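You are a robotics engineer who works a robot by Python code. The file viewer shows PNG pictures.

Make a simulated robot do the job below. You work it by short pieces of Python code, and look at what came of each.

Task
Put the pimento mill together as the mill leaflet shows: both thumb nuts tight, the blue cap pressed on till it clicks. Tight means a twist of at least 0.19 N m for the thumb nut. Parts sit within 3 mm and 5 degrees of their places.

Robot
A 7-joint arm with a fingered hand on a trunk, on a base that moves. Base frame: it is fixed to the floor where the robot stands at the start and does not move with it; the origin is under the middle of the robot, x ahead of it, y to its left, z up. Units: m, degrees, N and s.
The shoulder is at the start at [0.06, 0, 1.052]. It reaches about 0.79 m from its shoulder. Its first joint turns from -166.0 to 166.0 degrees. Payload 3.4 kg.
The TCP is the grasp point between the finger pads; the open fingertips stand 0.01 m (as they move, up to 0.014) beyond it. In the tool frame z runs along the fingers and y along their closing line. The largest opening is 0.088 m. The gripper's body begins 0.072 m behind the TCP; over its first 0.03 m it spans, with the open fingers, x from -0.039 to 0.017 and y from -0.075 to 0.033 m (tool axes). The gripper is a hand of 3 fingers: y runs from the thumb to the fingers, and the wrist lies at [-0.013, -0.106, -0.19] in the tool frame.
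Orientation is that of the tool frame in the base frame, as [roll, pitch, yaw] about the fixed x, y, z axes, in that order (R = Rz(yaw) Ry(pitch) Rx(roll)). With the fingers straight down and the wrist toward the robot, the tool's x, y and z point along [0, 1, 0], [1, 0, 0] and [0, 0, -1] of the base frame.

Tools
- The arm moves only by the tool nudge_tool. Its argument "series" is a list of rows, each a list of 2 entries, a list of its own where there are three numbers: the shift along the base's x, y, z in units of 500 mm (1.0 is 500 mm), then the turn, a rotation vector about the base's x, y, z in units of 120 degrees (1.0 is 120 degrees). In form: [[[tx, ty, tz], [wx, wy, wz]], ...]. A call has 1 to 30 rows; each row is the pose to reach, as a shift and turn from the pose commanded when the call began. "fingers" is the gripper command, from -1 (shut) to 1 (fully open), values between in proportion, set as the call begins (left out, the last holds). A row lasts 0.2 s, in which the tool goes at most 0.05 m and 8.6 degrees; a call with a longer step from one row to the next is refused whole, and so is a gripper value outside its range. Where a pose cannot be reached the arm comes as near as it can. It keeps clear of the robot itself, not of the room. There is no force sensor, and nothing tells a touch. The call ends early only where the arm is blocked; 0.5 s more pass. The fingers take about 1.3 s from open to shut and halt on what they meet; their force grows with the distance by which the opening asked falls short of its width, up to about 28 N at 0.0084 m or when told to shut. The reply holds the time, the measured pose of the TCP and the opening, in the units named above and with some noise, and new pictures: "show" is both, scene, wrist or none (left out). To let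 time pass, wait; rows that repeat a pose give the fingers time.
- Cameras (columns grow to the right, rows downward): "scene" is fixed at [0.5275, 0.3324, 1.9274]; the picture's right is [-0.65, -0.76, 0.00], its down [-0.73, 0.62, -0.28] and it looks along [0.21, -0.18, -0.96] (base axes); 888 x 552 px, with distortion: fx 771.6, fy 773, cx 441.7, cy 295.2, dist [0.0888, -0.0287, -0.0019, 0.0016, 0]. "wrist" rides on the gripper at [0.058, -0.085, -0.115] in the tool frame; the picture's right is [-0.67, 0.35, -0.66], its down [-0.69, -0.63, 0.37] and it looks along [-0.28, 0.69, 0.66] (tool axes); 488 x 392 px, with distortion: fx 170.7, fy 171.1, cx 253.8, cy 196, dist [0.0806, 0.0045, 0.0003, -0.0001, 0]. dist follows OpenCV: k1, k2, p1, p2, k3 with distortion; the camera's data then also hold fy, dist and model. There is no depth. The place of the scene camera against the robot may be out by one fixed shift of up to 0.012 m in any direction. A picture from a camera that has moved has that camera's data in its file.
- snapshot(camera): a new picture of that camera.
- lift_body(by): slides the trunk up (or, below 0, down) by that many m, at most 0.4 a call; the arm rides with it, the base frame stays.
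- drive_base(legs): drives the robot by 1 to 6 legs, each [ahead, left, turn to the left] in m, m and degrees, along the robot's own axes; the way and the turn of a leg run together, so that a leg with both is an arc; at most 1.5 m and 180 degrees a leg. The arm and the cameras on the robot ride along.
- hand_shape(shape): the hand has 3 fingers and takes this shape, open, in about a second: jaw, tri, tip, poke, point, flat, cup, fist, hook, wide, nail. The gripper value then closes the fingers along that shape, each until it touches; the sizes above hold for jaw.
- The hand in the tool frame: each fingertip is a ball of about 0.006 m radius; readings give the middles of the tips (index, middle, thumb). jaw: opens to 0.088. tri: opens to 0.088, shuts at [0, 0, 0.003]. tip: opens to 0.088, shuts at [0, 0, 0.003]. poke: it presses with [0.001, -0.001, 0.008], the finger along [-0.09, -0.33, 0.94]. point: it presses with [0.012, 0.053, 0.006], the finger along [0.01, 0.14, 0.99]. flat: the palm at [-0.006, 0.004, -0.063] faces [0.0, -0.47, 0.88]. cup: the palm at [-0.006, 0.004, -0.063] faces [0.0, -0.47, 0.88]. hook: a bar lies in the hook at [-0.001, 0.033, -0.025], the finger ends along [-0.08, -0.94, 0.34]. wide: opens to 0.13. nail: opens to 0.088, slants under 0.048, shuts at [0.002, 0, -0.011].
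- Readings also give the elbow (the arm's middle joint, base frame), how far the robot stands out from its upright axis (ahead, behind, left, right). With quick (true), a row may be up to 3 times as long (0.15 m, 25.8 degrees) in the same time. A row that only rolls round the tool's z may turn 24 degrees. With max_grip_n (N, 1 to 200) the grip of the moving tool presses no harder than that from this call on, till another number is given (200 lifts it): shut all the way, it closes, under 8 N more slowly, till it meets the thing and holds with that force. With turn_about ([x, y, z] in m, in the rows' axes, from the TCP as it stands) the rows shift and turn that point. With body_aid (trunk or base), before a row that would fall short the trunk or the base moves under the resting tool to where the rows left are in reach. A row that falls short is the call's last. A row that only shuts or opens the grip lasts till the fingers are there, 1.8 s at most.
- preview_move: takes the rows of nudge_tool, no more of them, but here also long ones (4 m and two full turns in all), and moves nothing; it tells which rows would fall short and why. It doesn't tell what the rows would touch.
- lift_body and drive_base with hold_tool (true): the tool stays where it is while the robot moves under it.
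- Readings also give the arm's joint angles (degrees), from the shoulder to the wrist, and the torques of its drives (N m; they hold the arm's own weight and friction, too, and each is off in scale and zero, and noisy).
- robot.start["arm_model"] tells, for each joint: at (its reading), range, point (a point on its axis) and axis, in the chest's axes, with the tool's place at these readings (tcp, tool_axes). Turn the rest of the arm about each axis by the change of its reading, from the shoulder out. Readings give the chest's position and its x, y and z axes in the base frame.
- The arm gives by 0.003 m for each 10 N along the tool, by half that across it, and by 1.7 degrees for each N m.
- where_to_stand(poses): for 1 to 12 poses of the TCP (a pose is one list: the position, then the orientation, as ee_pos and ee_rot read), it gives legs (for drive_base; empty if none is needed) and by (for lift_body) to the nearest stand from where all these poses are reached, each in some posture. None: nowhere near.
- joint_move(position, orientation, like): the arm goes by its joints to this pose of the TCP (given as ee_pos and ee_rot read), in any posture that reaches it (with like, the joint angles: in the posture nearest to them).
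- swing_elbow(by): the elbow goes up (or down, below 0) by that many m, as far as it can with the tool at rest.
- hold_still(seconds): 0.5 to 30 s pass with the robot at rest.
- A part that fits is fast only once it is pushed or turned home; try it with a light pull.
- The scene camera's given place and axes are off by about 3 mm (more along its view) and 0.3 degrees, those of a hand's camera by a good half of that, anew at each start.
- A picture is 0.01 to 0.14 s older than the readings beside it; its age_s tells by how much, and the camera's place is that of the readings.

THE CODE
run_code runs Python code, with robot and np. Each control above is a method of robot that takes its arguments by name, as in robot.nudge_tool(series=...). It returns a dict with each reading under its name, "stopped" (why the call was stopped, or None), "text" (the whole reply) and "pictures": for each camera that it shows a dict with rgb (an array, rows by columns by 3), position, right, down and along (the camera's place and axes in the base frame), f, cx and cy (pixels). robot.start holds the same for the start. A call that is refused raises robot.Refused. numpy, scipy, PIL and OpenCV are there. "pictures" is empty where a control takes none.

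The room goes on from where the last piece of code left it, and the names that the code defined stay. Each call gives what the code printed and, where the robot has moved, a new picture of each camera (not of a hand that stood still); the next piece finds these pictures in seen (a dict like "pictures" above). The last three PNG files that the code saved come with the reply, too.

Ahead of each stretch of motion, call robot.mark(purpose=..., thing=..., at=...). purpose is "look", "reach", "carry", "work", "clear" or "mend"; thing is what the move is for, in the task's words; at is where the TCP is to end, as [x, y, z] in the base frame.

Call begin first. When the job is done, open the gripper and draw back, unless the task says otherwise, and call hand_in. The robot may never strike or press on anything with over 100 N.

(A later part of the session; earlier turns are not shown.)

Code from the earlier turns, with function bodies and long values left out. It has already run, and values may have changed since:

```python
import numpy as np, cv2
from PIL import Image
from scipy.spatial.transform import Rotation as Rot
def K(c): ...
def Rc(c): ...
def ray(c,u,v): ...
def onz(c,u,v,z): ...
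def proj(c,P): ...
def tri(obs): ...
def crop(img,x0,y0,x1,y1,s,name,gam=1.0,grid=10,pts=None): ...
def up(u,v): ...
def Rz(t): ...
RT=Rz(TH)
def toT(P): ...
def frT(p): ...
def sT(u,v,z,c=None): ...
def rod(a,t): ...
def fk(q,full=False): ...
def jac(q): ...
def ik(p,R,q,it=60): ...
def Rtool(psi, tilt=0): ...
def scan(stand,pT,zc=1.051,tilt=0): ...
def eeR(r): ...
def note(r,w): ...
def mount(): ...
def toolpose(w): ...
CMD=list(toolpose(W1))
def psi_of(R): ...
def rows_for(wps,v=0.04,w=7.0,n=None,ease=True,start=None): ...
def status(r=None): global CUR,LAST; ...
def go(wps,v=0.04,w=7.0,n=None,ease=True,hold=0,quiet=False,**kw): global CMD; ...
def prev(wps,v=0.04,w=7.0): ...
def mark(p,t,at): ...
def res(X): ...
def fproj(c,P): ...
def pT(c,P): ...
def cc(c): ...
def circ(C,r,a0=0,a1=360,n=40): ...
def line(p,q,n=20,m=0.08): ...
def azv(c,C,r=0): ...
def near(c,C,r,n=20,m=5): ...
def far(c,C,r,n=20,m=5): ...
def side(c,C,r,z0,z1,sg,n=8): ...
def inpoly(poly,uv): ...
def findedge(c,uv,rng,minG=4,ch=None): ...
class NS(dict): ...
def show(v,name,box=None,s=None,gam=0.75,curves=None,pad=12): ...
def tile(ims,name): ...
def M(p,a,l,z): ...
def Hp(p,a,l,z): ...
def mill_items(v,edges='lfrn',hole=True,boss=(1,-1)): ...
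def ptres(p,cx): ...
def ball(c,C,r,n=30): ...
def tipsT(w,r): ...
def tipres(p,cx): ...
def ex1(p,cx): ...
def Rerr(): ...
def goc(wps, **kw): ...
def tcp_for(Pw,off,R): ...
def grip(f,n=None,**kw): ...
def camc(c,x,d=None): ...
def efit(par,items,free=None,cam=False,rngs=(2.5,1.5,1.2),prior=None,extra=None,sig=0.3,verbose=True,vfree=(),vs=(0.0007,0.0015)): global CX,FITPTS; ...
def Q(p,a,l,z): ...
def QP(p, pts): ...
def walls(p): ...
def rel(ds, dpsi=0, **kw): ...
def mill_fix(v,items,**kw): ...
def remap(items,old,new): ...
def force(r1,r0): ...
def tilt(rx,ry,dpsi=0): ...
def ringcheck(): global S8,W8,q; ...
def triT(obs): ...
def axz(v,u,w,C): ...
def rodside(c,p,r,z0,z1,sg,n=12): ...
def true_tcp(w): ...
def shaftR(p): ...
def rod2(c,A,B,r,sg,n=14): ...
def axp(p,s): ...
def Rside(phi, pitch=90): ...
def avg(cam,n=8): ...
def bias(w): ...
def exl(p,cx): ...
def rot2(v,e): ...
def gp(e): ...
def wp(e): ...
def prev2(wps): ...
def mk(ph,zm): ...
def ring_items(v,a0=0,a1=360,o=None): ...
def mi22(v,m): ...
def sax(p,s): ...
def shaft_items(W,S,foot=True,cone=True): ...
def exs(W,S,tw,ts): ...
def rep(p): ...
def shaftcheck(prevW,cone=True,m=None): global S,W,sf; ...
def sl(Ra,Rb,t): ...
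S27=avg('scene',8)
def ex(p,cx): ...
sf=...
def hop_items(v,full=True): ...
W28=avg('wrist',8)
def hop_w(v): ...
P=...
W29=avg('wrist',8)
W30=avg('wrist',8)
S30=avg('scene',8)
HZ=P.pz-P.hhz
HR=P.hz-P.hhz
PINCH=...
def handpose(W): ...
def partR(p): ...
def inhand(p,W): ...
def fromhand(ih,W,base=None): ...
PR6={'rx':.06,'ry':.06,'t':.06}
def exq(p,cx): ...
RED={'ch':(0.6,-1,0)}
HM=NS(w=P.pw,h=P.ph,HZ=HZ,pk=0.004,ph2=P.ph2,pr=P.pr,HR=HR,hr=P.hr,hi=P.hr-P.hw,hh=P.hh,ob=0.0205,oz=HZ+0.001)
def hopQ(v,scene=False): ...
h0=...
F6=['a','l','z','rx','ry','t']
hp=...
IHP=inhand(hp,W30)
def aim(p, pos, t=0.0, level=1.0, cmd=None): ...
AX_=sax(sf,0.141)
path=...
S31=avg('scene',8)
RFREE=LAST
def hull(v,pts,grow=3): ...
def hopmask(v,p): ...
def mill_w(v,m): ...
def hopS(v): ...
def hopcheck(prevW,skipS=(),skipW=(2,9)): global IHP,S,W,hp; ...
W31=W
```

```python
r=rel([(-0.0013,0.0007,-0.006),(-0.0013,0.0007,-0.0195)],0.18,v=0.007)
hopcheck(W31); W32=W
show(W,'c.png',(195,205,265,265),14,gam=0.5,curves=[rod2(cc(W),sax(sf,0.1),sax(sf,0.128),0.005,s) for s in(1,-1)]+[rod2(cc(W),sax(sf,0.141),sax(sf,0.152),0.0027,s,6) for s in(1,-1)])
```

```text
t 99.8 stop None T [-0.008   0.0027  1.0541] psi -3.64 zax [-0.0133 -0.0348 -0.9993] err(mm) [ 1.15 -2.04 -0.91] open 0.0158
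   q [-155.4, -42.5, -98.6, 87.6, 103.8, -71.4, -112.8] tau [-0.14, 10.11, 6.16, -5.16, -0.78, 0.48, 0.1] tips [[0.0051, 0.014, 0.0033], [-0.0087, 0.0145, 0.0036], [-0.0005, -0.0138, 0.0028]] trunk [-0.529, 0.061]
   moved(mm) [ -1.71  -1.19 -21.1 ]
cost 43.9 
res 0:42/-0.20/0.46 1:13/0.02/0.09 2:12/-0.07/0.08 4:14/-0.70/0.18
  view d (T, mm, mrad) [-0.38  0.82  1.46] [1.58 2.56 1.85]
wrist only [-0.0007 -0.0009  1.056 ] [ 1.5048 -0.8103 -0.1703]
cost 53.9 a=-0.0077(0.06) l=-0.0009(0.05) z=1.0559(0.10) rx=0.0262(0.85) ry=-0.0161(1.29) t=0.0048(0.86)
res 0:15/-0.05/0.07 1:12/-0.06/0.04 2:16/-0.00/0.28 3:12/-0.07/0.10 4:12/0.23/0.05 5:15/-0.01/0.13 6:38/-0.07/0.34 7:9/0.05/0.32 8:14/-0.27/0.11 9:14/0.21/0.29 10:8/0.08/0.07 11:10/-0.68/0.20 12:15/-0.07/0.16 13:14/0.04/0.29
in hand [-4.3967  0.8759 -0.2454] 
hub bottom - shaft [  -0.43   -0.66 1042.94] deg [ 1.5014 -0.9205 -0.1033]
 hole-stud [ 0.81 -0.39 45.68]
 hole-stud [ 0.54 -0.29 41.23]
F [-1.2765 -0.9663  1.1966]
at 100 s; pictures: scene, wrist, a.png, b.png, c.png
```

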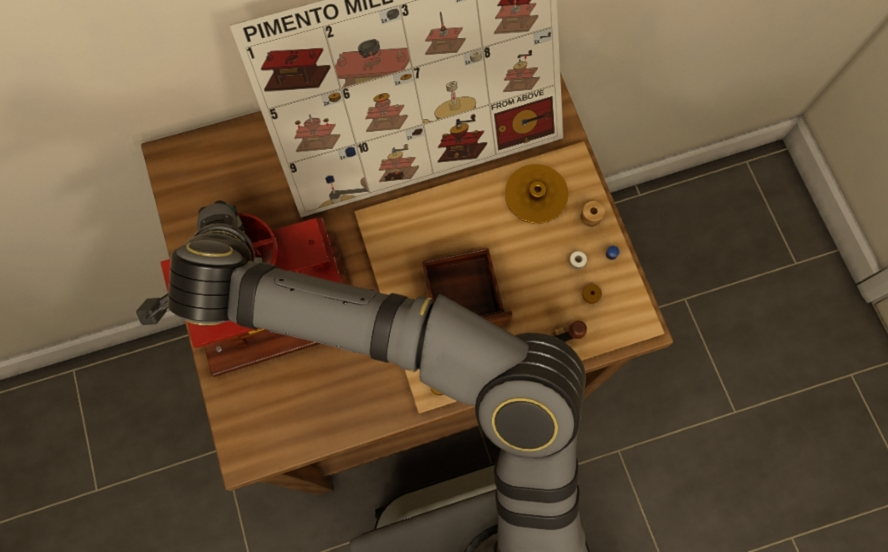

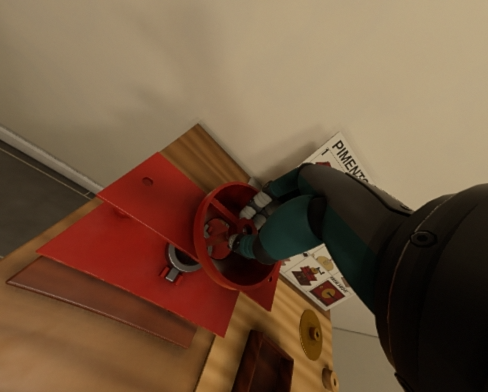

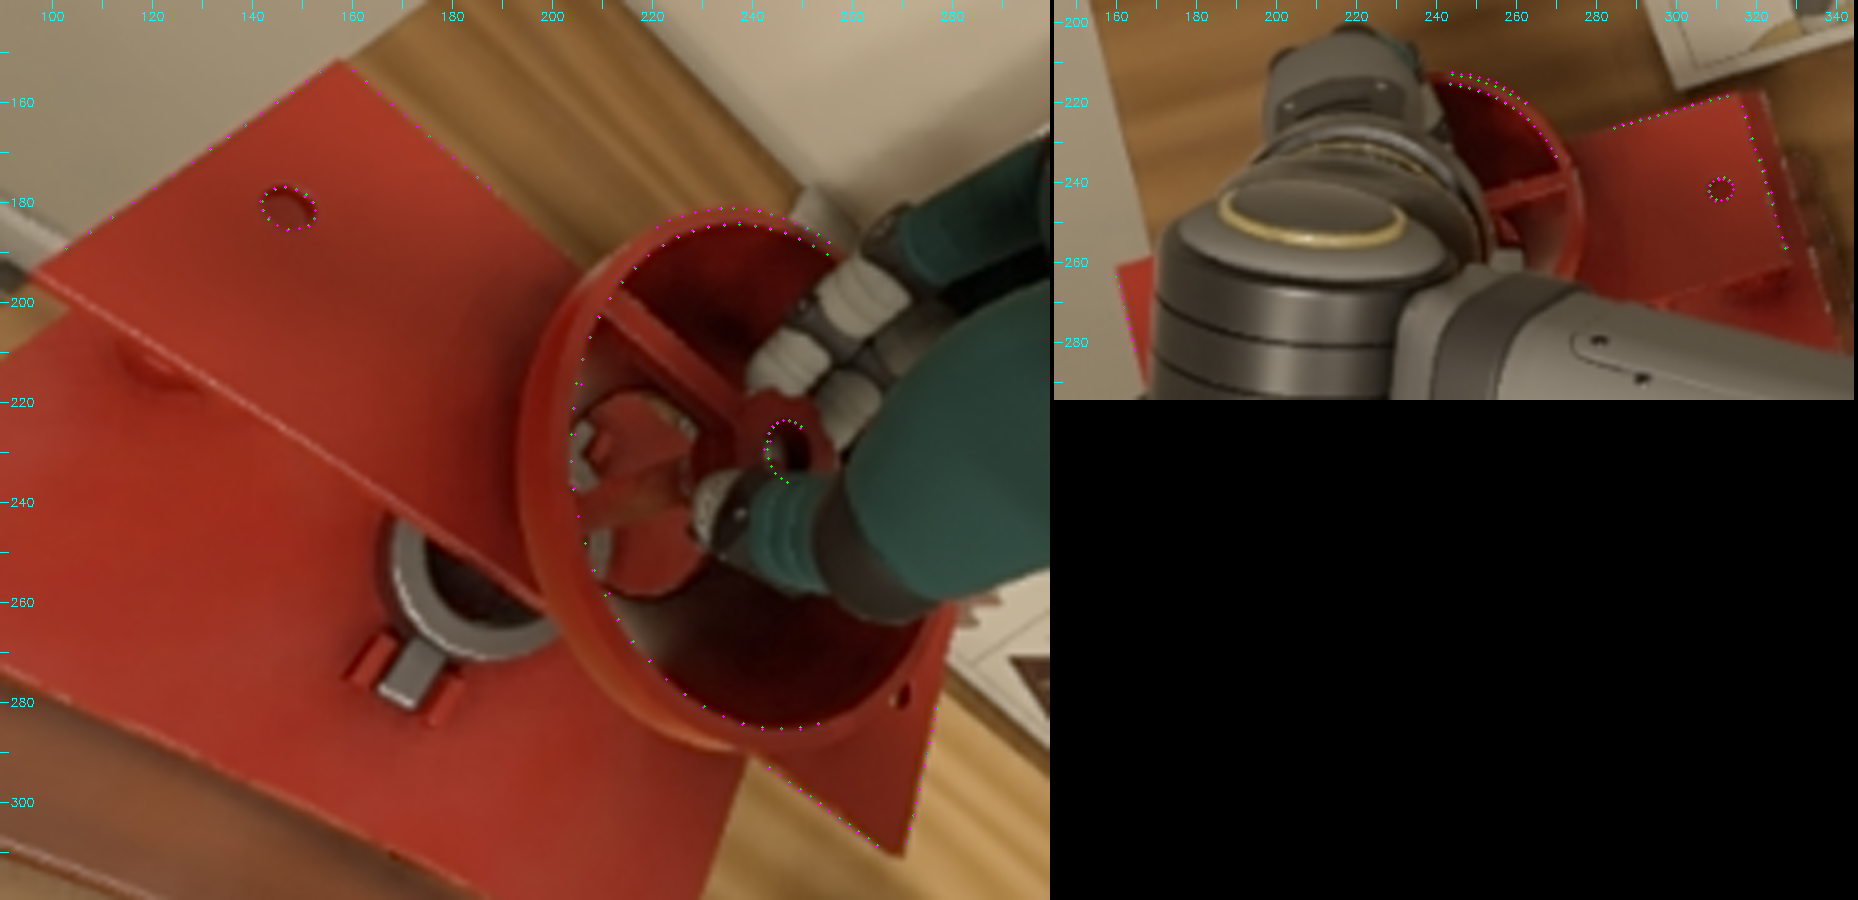

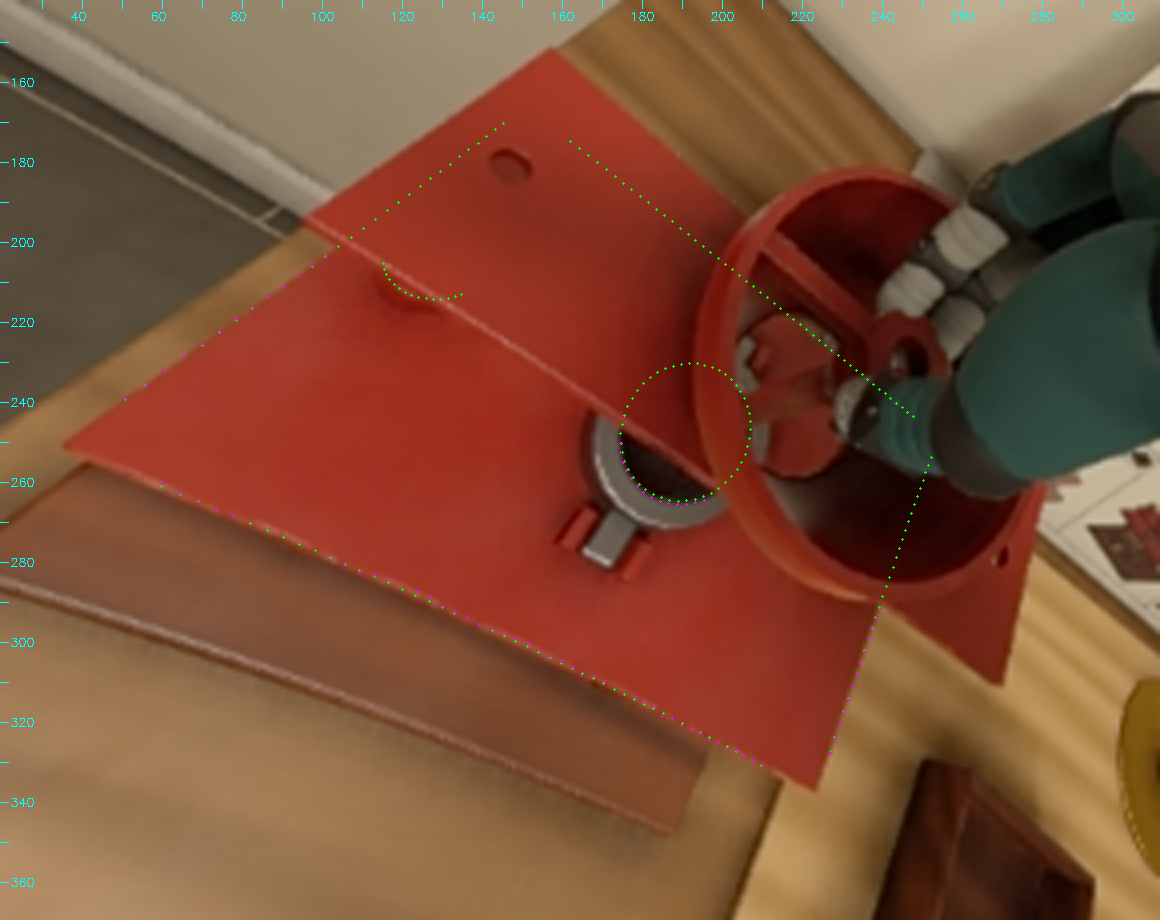

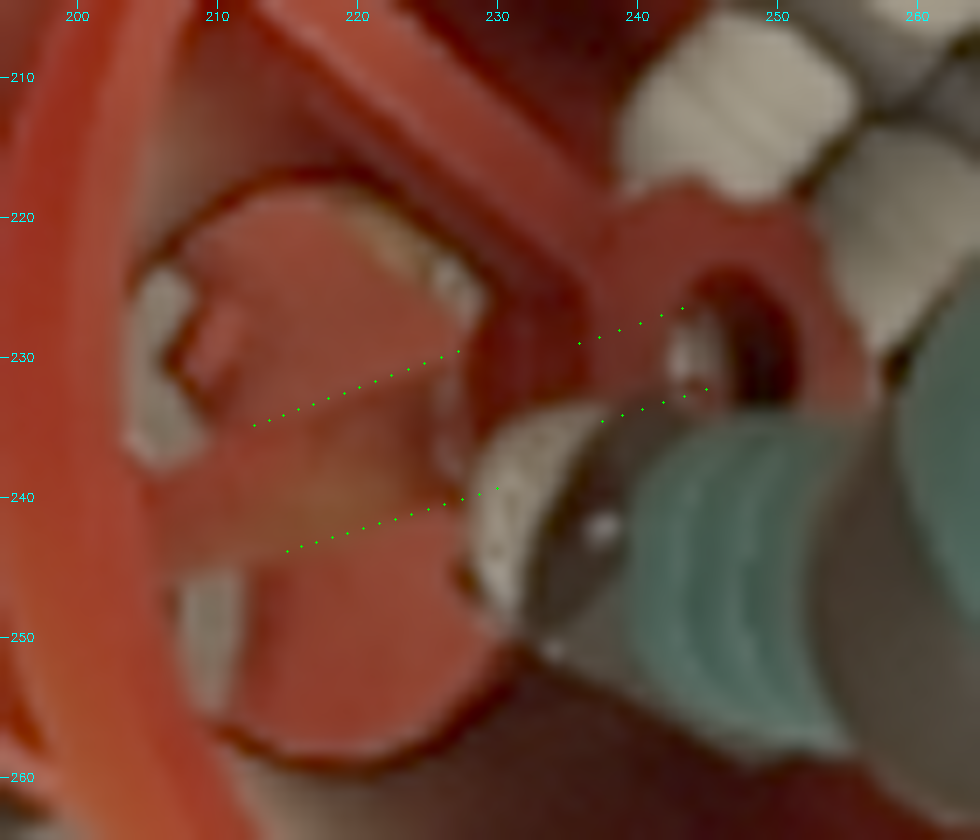

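```python
RFREE=LAST
r=rel([(0.0002,0.0007,-0.0005),(0.0002,0.0007,-0.006)],v=0.002)
hopcheck(W32); W33=W
```

```text
t 101.1 stop None T [-0.0085  0.0042  1.0502] psi -3.66 zax [-0.0133 -0.0358 -0.9993] err(mm) [ 0.37 -1.27  1.16] open 0.0162
   q [-155.5, -42.8, -98.9, 88.4, 103.3, -70.9, -112.0] tau [-0.23, 10.38, 6.19, -5.49, -0.7, 0.42, 0.08] tips [[0.0051, 0.014, 0.0033], [-0.0087, 0.0145, 0.0036], [-0.0013, -0.0137, 0.0027]] trunk [-0.529, 0.061]
   moved(mm) [-0.58  1.47 -3.93]
cost 37.4 
res 0:42/-0.14/0.46 1:12/0.03/0.10 2:12/-0.11/0.11 4:10/-0.72/0.18
  view d (T, mm, mrad) [-0.11  0.2  -0.38] [2.05 1.48 3.62]
wrist only [-0.0009 -0.0005  1.0504] [1.5649 0.1337 2.6693]
cost 54.1 a=-0.0079(0.06) l=-0.0005(0.05) z=1.0503(0.10) rx=0.0268(0.86) ry=-0.0007(1.29) t=0.0538(0.85)
res 0:15/-0.16/0.19 1:12/-0.06/0.10 2:16/-0.13/0.37 3:12/-0.09/0.11 4:12/0.22/0.07 5:15/-0.00/0.09 6:38/-0.12/0.25 7:9/0.10/0.12 8:14/-0.17/0.05 9:14/0.19/0.18 10:8/0.22/0.06 11:10/-0.78/0.13 12:15/-0.23/0.15 13:14/0.19/0.18
in hand [-4.7768  1.0216 -0.3385] 
hub bottom - shaft [  -0.81   -0.19 1037.27] deg [ 1.5337 -0.0402  2.7004]
 hole-stud [-4.27 -0.03 40.06]
 hole-stud [ 3.76  0.32 35.51]
F [ 0.0252  0.078  -0.6981]
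at 101 s; pictures: scene, wrist, a.png, b.png
```

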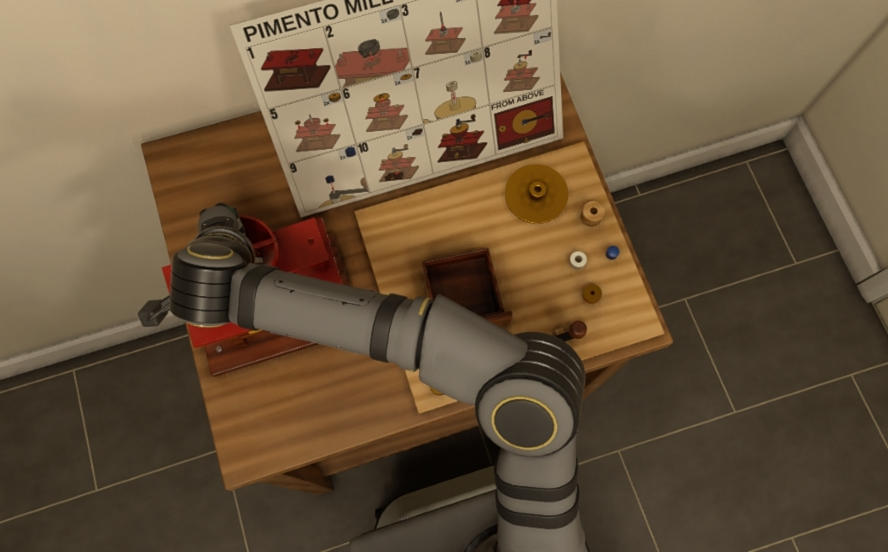

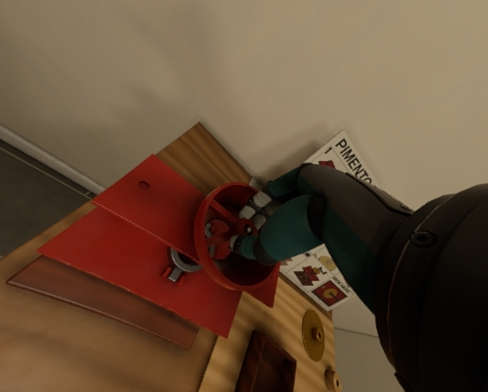

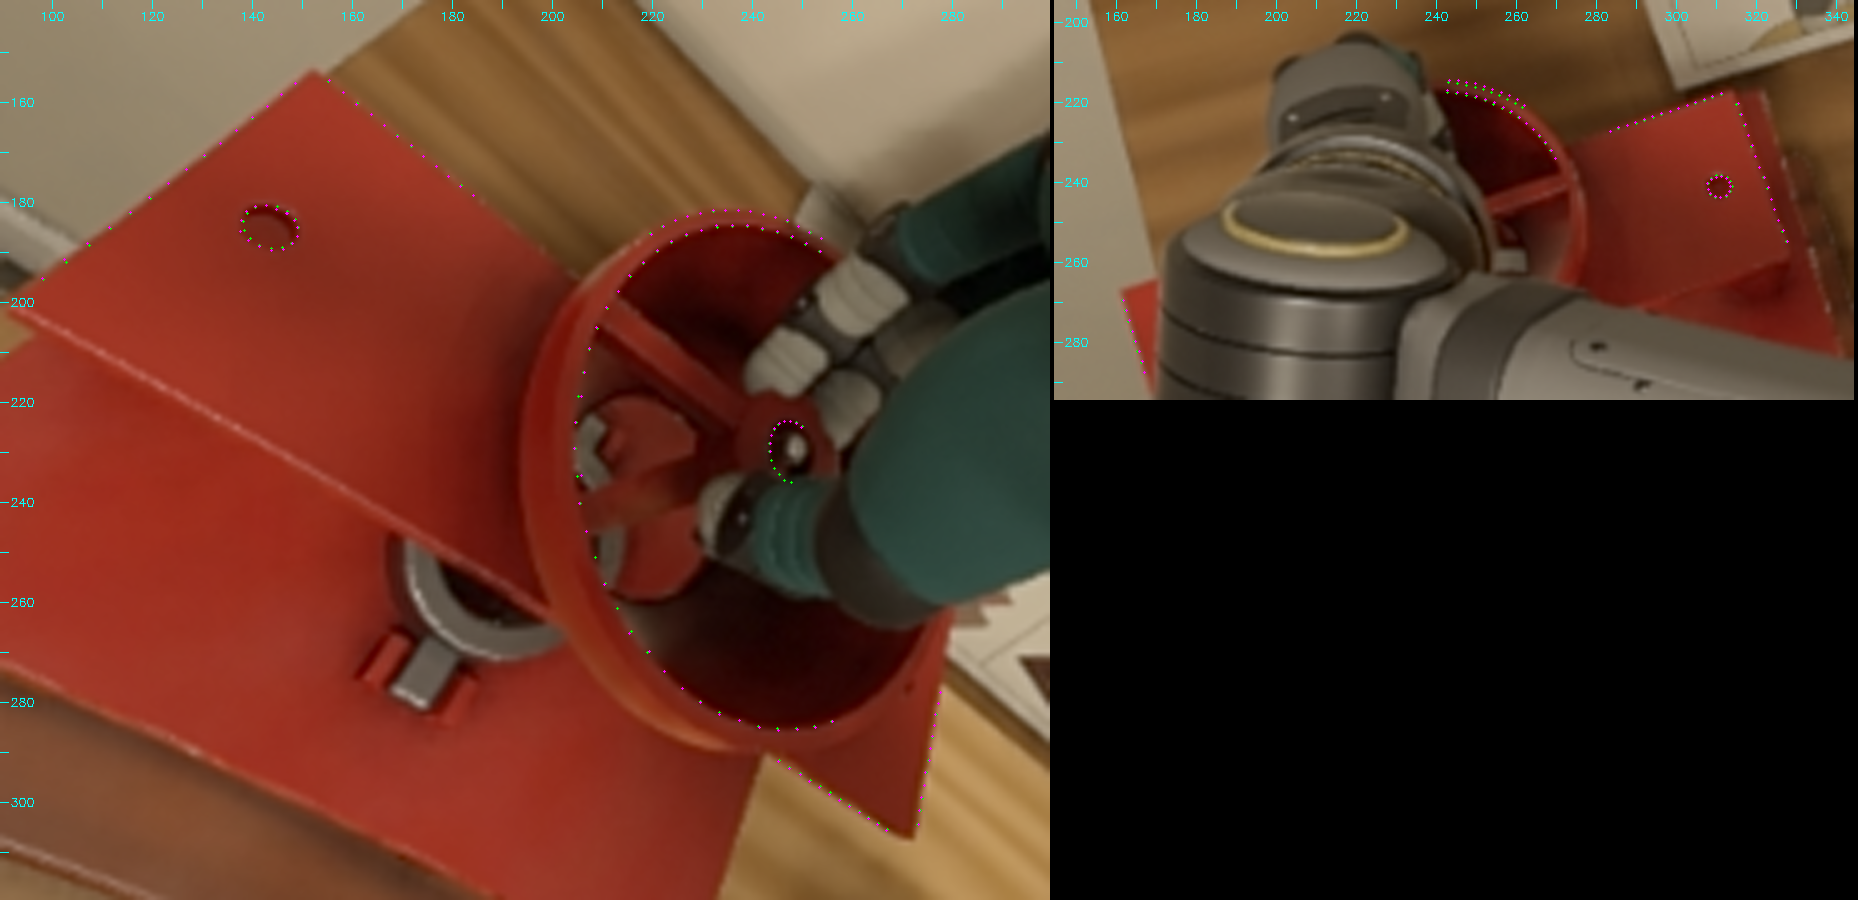

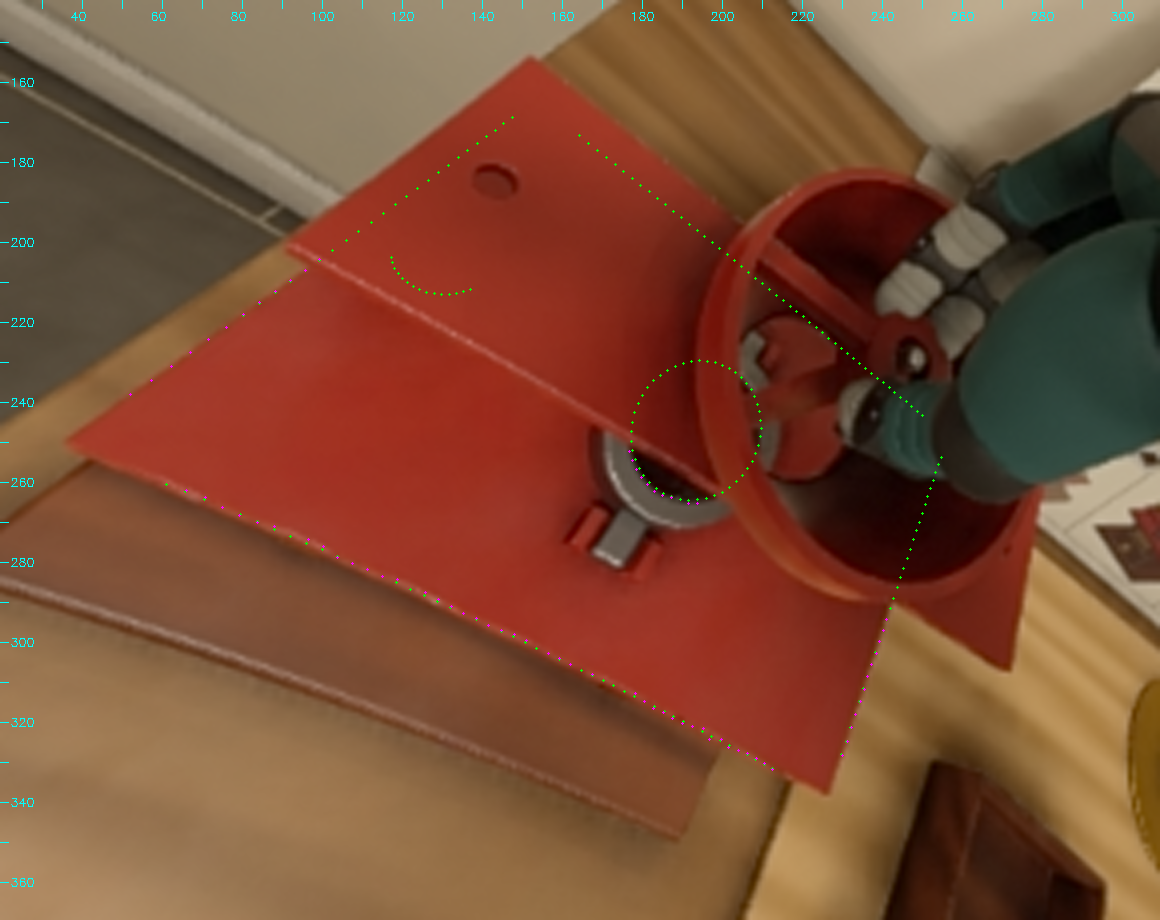

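```python
import inspect
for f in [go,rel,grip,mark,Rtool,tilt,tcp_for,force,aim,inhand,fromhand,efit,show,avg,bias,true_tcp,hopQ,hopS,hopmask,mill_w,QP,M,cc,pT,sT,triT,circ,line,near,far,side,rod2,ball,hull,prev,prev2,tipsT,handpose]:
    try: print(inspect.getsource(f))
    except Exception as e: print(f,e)
print(hp, P)
hopcheck(W)
```

```text
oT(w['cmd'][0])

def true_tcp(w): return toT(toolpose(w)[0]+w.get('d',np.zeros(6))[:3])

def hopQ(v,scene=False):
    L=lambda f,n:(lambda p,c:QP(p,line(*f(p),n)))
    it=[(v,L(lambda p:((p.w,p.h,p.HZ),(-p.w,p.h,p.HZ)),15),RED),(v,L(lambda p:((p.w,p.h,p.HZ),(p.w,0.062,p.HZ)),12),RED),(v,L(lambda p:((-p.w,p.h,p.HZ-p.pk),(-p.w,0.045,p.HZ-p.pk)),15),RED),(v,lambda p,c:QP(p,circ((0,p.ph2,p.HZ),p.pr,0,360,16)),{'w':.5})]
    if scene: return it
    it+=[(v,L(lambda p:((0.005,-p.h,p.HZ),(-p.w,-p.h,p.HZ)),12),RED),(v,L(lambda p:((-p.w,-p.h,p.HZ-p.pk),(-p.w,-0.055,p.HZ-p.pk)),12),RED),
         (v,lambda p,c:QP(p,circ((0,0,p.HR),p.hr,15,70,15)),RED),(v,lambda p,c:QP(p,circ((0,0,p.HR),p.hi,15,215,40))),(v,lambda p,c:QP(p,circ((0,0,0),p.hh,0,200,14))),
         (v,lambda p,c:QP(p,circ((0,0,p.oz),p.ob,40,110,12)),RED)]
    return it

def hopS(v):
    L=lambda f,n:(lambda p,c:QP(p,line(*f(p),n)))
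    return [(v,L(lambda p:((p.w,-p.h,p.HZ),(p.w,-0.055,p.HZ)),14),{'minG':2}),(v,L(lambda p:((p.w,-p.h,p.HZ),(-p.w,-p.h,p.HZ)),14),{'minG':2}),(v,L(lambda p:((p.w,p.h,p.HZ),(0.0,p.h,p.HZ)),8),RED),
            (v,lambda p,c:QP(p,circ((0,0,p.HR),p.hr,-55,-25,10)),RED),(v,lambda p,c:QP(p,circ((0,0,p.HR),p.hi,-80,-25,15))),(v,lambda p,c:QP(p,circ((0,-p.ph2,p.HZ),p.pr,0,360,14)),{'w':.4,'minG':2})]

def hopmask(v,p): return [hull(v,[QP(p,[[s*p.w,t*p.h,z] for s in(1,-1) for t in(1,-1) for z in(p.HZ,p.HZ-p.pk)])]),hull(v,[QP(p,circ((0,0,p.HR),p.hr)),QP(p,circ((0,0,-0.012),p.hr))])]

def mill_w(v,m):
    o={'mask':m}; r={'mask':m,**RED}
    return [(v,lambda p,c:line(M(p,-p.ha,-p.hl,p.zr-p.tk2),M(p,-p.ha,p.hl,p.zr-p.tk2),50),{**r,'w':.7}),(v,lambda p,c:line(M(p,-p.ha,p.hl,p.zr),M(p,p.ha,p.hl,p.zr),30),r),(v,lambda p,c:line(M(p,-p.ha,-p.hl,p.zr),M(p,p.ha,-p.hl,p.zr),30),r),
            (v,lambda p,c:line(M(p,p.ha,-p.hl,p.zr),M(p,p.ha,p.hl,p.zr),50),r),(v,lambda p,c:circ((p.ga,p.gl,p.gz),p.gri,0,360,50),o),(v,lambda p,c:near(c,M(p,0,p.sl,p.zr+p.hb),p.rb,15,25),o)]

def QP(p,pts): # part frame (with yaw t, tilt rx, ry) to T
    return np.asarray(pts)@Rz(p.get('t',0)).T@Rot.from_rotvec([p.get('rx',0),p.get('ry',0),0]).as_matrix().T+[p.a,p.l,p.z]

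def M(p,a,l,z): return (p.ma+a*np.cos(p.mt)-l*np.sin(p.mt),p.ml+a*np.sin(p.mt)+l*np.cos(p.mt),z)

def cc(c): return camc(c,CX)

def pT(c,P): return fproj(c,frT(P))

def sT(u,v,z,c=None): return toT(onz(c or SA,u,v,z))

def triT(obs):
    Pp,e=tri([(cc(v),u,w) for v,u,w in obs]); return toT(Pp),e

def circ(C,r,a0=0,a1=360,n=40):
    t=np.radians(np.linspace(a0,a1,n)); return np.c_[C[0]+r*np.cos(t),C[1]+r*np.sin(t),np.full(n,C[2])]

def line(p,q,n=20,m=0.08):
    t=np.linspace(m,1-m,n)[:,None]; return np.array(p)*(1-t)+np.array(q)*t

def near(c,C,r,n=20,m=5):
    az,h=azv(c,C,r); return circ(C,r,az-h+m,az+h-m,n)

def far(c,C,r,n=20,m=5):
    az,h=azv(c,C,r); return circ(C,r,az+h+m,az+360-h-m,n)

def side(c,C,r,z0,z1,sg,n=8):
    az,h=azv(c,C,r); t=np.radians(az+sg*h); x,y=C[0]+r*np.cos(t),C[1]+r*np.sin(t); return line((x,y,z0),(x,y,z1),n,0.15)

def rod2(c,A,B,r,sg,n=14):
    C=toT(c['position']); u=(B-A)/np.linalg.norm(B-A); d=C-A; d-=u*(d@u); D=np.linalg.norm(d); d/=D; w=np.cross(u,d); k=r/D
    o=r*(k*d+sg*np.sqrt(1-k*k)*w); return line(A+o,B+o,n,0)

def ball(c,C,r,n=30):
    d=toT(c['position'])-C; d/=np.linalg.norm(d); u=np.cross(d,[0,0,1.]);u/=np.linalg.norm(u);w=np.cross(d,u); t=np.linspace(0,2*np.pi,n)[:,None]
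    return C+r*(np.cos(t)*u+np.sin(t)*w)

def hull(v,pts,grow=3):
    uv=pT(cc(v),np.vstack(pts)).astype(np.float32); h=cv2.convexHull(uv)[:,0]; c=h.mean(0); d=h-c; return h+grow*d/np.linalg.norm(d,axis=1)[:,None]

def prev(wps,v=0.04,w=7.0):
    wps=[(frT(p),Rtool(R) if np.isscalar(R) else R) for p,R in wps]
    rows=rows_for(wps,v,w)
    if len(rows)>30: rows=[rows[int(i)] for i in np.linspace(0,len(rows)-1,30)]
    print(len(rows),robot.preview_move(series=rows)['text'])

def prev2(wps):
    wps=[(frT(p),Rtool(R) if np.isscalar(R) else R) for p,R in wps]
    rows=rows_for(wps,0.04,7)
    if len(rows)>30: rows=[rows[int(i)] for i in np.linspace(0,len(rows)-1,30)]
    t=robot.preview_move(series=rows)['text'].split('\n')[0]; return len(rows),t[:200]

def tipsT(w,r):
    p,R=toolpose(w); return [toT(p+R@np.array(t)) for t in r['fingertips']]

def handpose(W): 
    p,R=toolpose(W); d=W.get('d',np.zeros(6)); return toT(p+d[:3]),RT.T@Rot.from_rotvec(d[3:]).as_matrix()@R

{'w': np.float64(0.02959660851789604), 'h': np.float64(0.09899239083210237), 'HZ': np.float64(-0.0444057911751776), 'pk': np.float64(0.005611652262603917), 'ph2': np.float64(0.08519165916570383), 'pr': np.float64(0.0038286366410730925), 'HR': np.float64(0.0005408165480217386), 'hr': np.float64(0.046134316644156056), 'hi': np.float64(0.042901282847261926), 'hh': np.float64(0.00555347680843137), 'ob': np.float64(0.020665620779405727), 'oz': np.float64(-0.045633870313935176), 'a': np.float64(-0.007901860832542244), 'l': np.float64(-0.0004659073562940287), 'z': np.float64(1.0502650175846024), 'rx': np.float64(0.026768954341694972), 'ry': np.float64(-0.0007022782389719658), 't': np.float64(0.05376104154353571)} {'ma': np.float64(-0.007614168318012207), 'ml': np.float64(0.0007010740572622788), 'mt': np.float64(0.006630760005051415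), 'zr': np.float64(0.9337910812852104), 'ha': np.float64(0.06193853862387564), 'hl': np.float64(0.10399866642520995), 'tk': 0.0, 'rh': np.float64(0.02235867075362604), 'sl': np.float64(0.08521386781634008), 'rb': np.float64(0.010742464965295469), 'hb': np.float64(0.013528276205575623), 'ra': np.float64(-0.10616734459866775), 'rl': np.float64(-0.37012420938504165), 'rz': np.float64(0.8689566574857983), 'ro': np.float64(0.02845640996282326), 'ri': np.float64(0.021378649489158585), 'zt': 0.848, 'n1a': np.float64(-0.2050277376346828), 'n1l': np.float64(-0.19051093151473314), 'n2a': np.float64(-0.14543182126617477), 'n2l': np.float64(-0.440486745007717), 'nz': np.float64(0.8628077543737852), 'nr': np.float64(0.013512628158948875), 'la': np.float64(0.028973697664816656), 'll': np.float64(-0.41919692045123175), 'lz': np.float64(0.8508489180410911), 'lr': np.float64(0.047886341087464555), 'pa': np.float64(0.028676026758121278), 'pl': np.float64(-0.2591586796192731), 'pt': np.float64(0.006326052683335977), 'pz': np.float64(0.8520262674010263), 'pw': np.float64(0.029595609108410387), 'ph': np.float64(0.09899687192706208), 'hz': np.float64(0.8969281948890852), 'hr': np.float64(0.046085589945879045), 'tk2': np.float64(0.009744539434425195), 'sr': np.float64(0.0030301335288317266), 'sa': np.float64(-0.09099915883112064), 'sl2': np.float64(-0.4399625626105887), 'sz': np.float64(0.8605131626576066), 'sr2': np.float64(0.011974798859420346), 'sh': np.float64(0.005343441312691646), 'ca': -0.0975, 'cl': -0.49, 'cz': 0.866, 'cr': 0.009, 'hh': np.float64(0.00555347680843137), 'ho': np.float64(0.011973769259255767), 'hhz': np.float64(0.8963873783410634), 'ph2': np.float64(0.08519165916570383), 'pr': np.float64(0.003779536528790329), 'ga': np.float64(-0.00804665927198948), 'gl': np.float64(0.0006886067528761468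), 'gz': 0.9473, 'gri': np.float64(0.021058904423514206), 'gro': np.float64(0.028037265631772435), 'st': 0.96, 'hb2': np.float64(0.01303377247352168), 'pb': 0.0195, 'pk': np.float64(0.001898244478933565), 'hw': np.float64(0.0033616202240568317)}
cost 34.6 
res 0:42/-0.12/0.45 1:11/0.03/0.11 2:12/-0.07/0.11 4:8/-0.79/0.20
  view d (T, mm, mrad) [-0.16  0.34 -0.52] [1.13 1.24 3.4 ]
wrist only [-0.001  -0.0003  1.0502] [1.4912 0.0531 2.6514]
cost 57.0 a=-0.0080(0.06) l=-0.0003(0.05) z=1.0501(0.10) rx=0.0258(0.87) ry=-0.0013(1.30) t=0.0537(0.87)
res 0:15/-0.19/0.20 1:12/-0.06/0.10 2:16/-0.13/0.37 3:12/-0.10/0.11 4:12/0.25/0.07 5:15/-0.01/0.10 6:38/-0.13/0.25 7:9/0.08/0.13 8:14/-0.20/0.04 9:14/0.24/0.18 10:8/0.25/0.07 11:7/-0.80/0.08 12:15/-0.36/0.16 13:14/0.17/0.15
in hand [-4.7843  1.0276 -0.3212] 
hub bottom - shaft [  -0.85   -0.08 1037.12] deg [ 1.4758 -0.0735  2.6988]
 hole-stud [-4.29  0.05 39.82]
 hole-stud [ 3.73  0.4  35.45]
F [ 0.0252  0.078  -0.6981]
at 101 s; pictures: a.png, b.png
```

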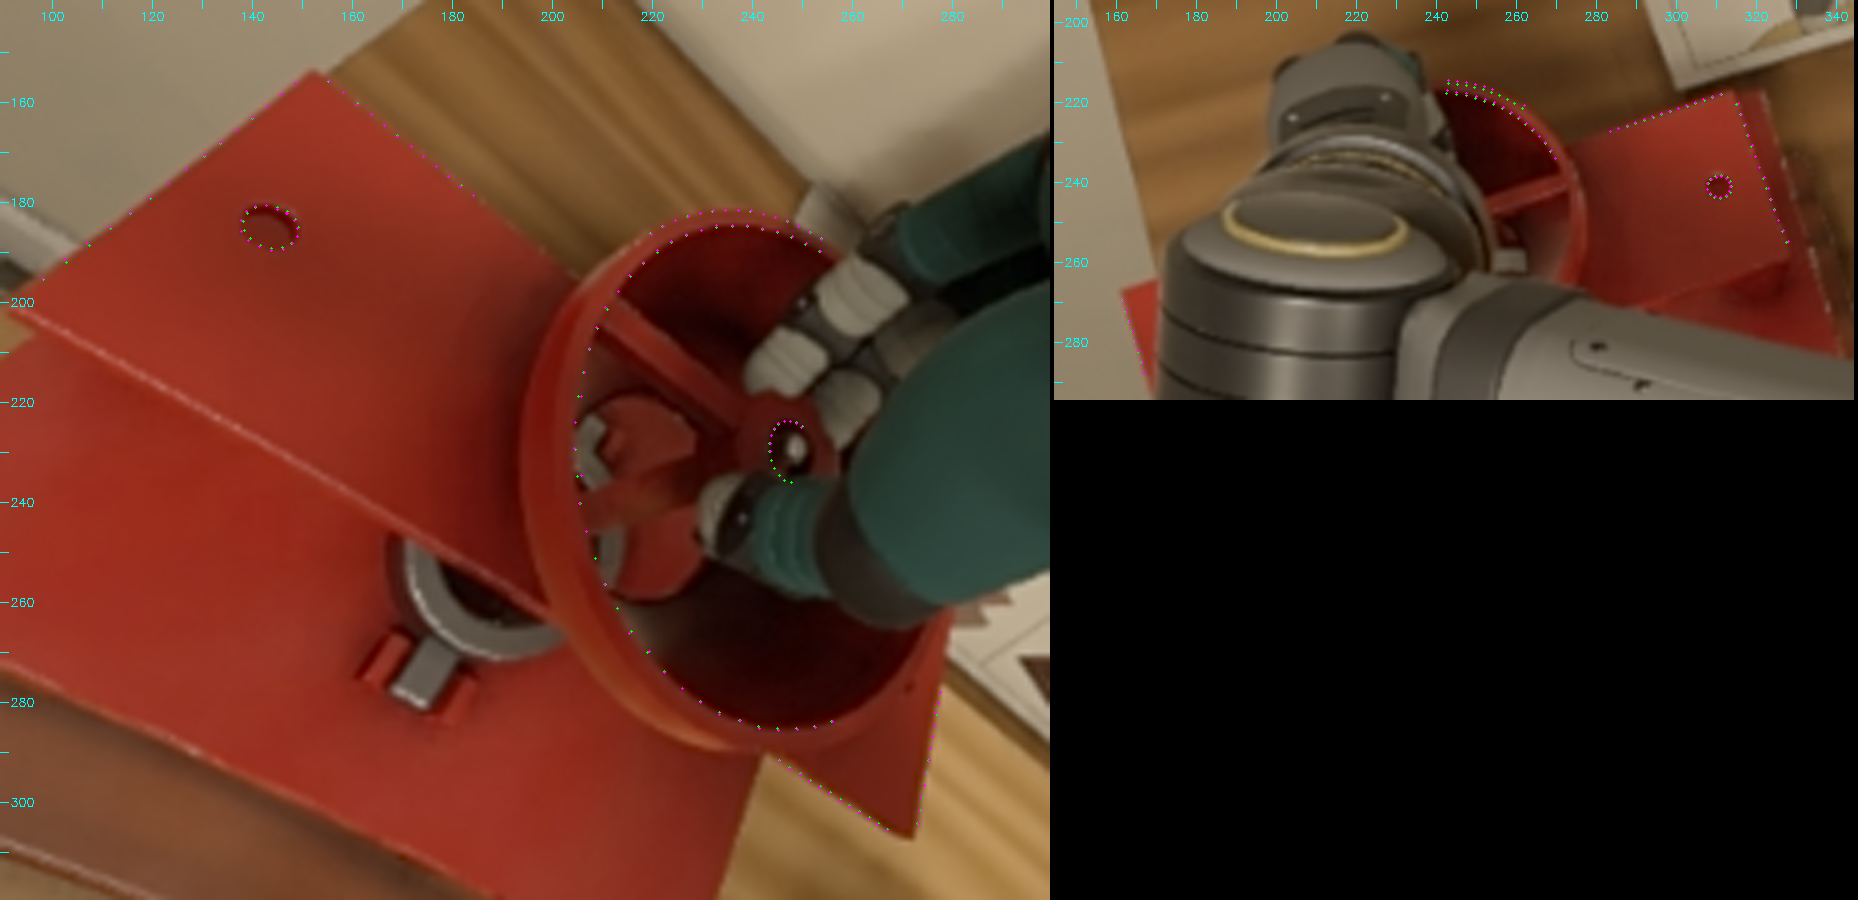

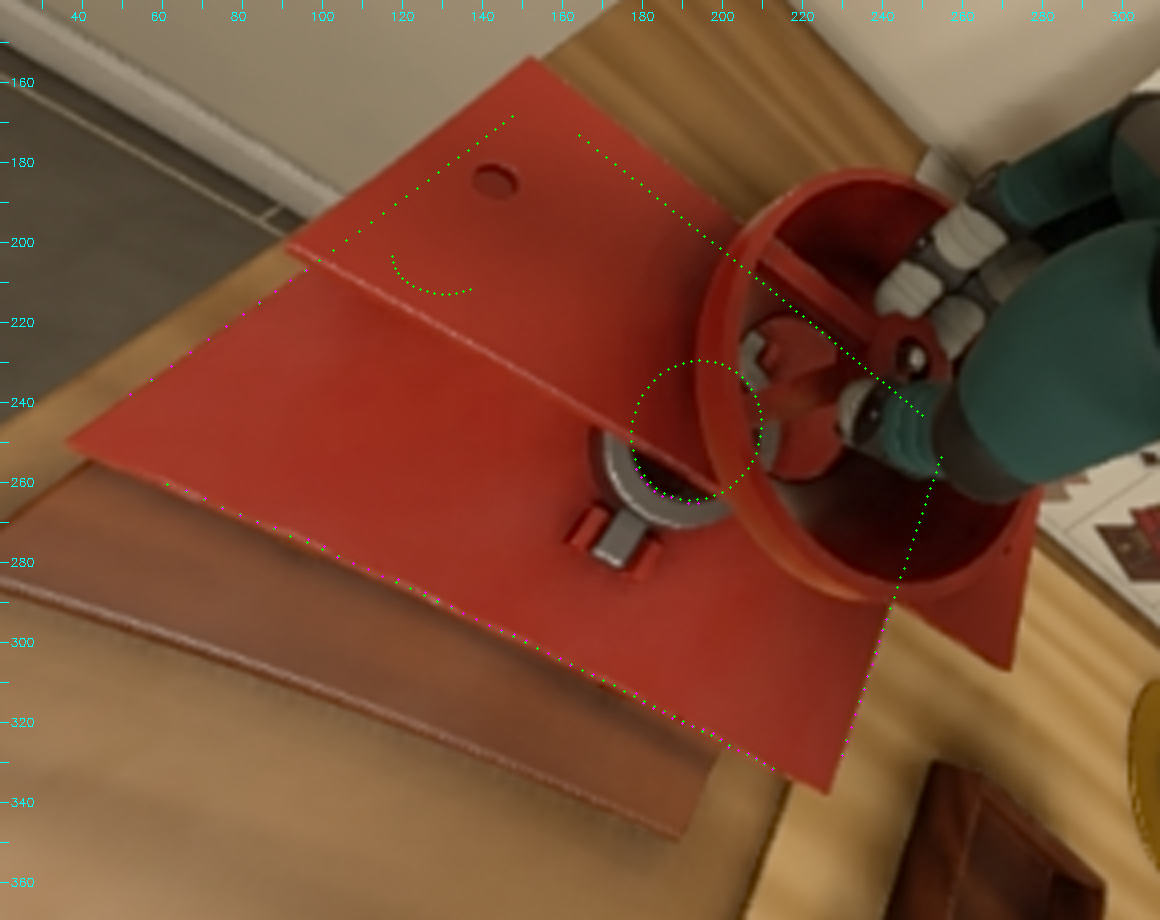

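```python
tgt=np.array([-0.0074,0.0003])
p1,R1=aim(hp,[*tgt,1.046],P.mt,level=0.7)
p2,R2=aim(hp,[*tgt,1.0205],P.mt,level=0.7)
mark('carry','hopper',p2+[0,0,-0.024])
go([(p1,R1),(p2,R2)],v=0.005,w=1.5)
hopcheck(W)
```

```text
t 103.3 stop None T [-0.0073  0.0041  1.0201] psi -6.10 zax [-0.0229 -0.0526 -0.9984] err(mm) [ 0.76 -1.95  0.79] open 0.0165
   q [-158.3, -44.6, -102.6, 89.9, 100.3, -70.7, -106.9] tau [-0.13, 10.46, 6.17, -5.12, -0.8, 0.39, 0.1] tips [[0.0051, 0.014, 0.0033], [-0.0095, 0.0137, 0.0031], [0.0008, -0.0137, 0.0022]] trunk [-0.529, 0.061]
cost 26.2 
res 0:47/-0.05/0.43 1:10/0.04/0.04 2:9/-0.14/0.10 3:16/0.15/0.17
  view d (T, mm, mrad) [-0.53  1.13  0.21] [ 4.2  -2.59  0.72]
wrist only [-0.0007  0.0013  1.0209] [ 0.0985 -0.3539 -1.9572]
cost 52.0 a=-0.0077(0.06) l=0.0013(0.04) z=1.0208(0.10) rx=0.0015(0.84) ry=-0.0085(1.25) t=-0.0260(0.91)
res 0:15/-0.07/0.10 1:12/-0.01/0.13 2:16/0.12/0.17 3:12/-0.06/0.09 4:10/0.07/0.51 5:15/0.07/0.13 6:40/-0.09/0.19 7:8/-0.03/0.45 8:14/-0.14/0.11 9:14/0.46/0.14 10:4/-0.07/0.55 11:5/-0.60/0.08 12:15/-0.05/0.19 13:14/0.34/0.28
in hand [-3.9572  0.5657 -0.3503] 
hub bottom - shaft [  -0.5     1.24 1007.82] deg [ 0.0868 -0.4856 -1.8707]
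 hole-stud [3.12 0.62 8.46]
 hole-stud [-2.44  0.72  8.17]
F [ 0.7947  0.5027 -0.7286]
at 103 s; pictures: scene, wrist, a.png, b.png
```

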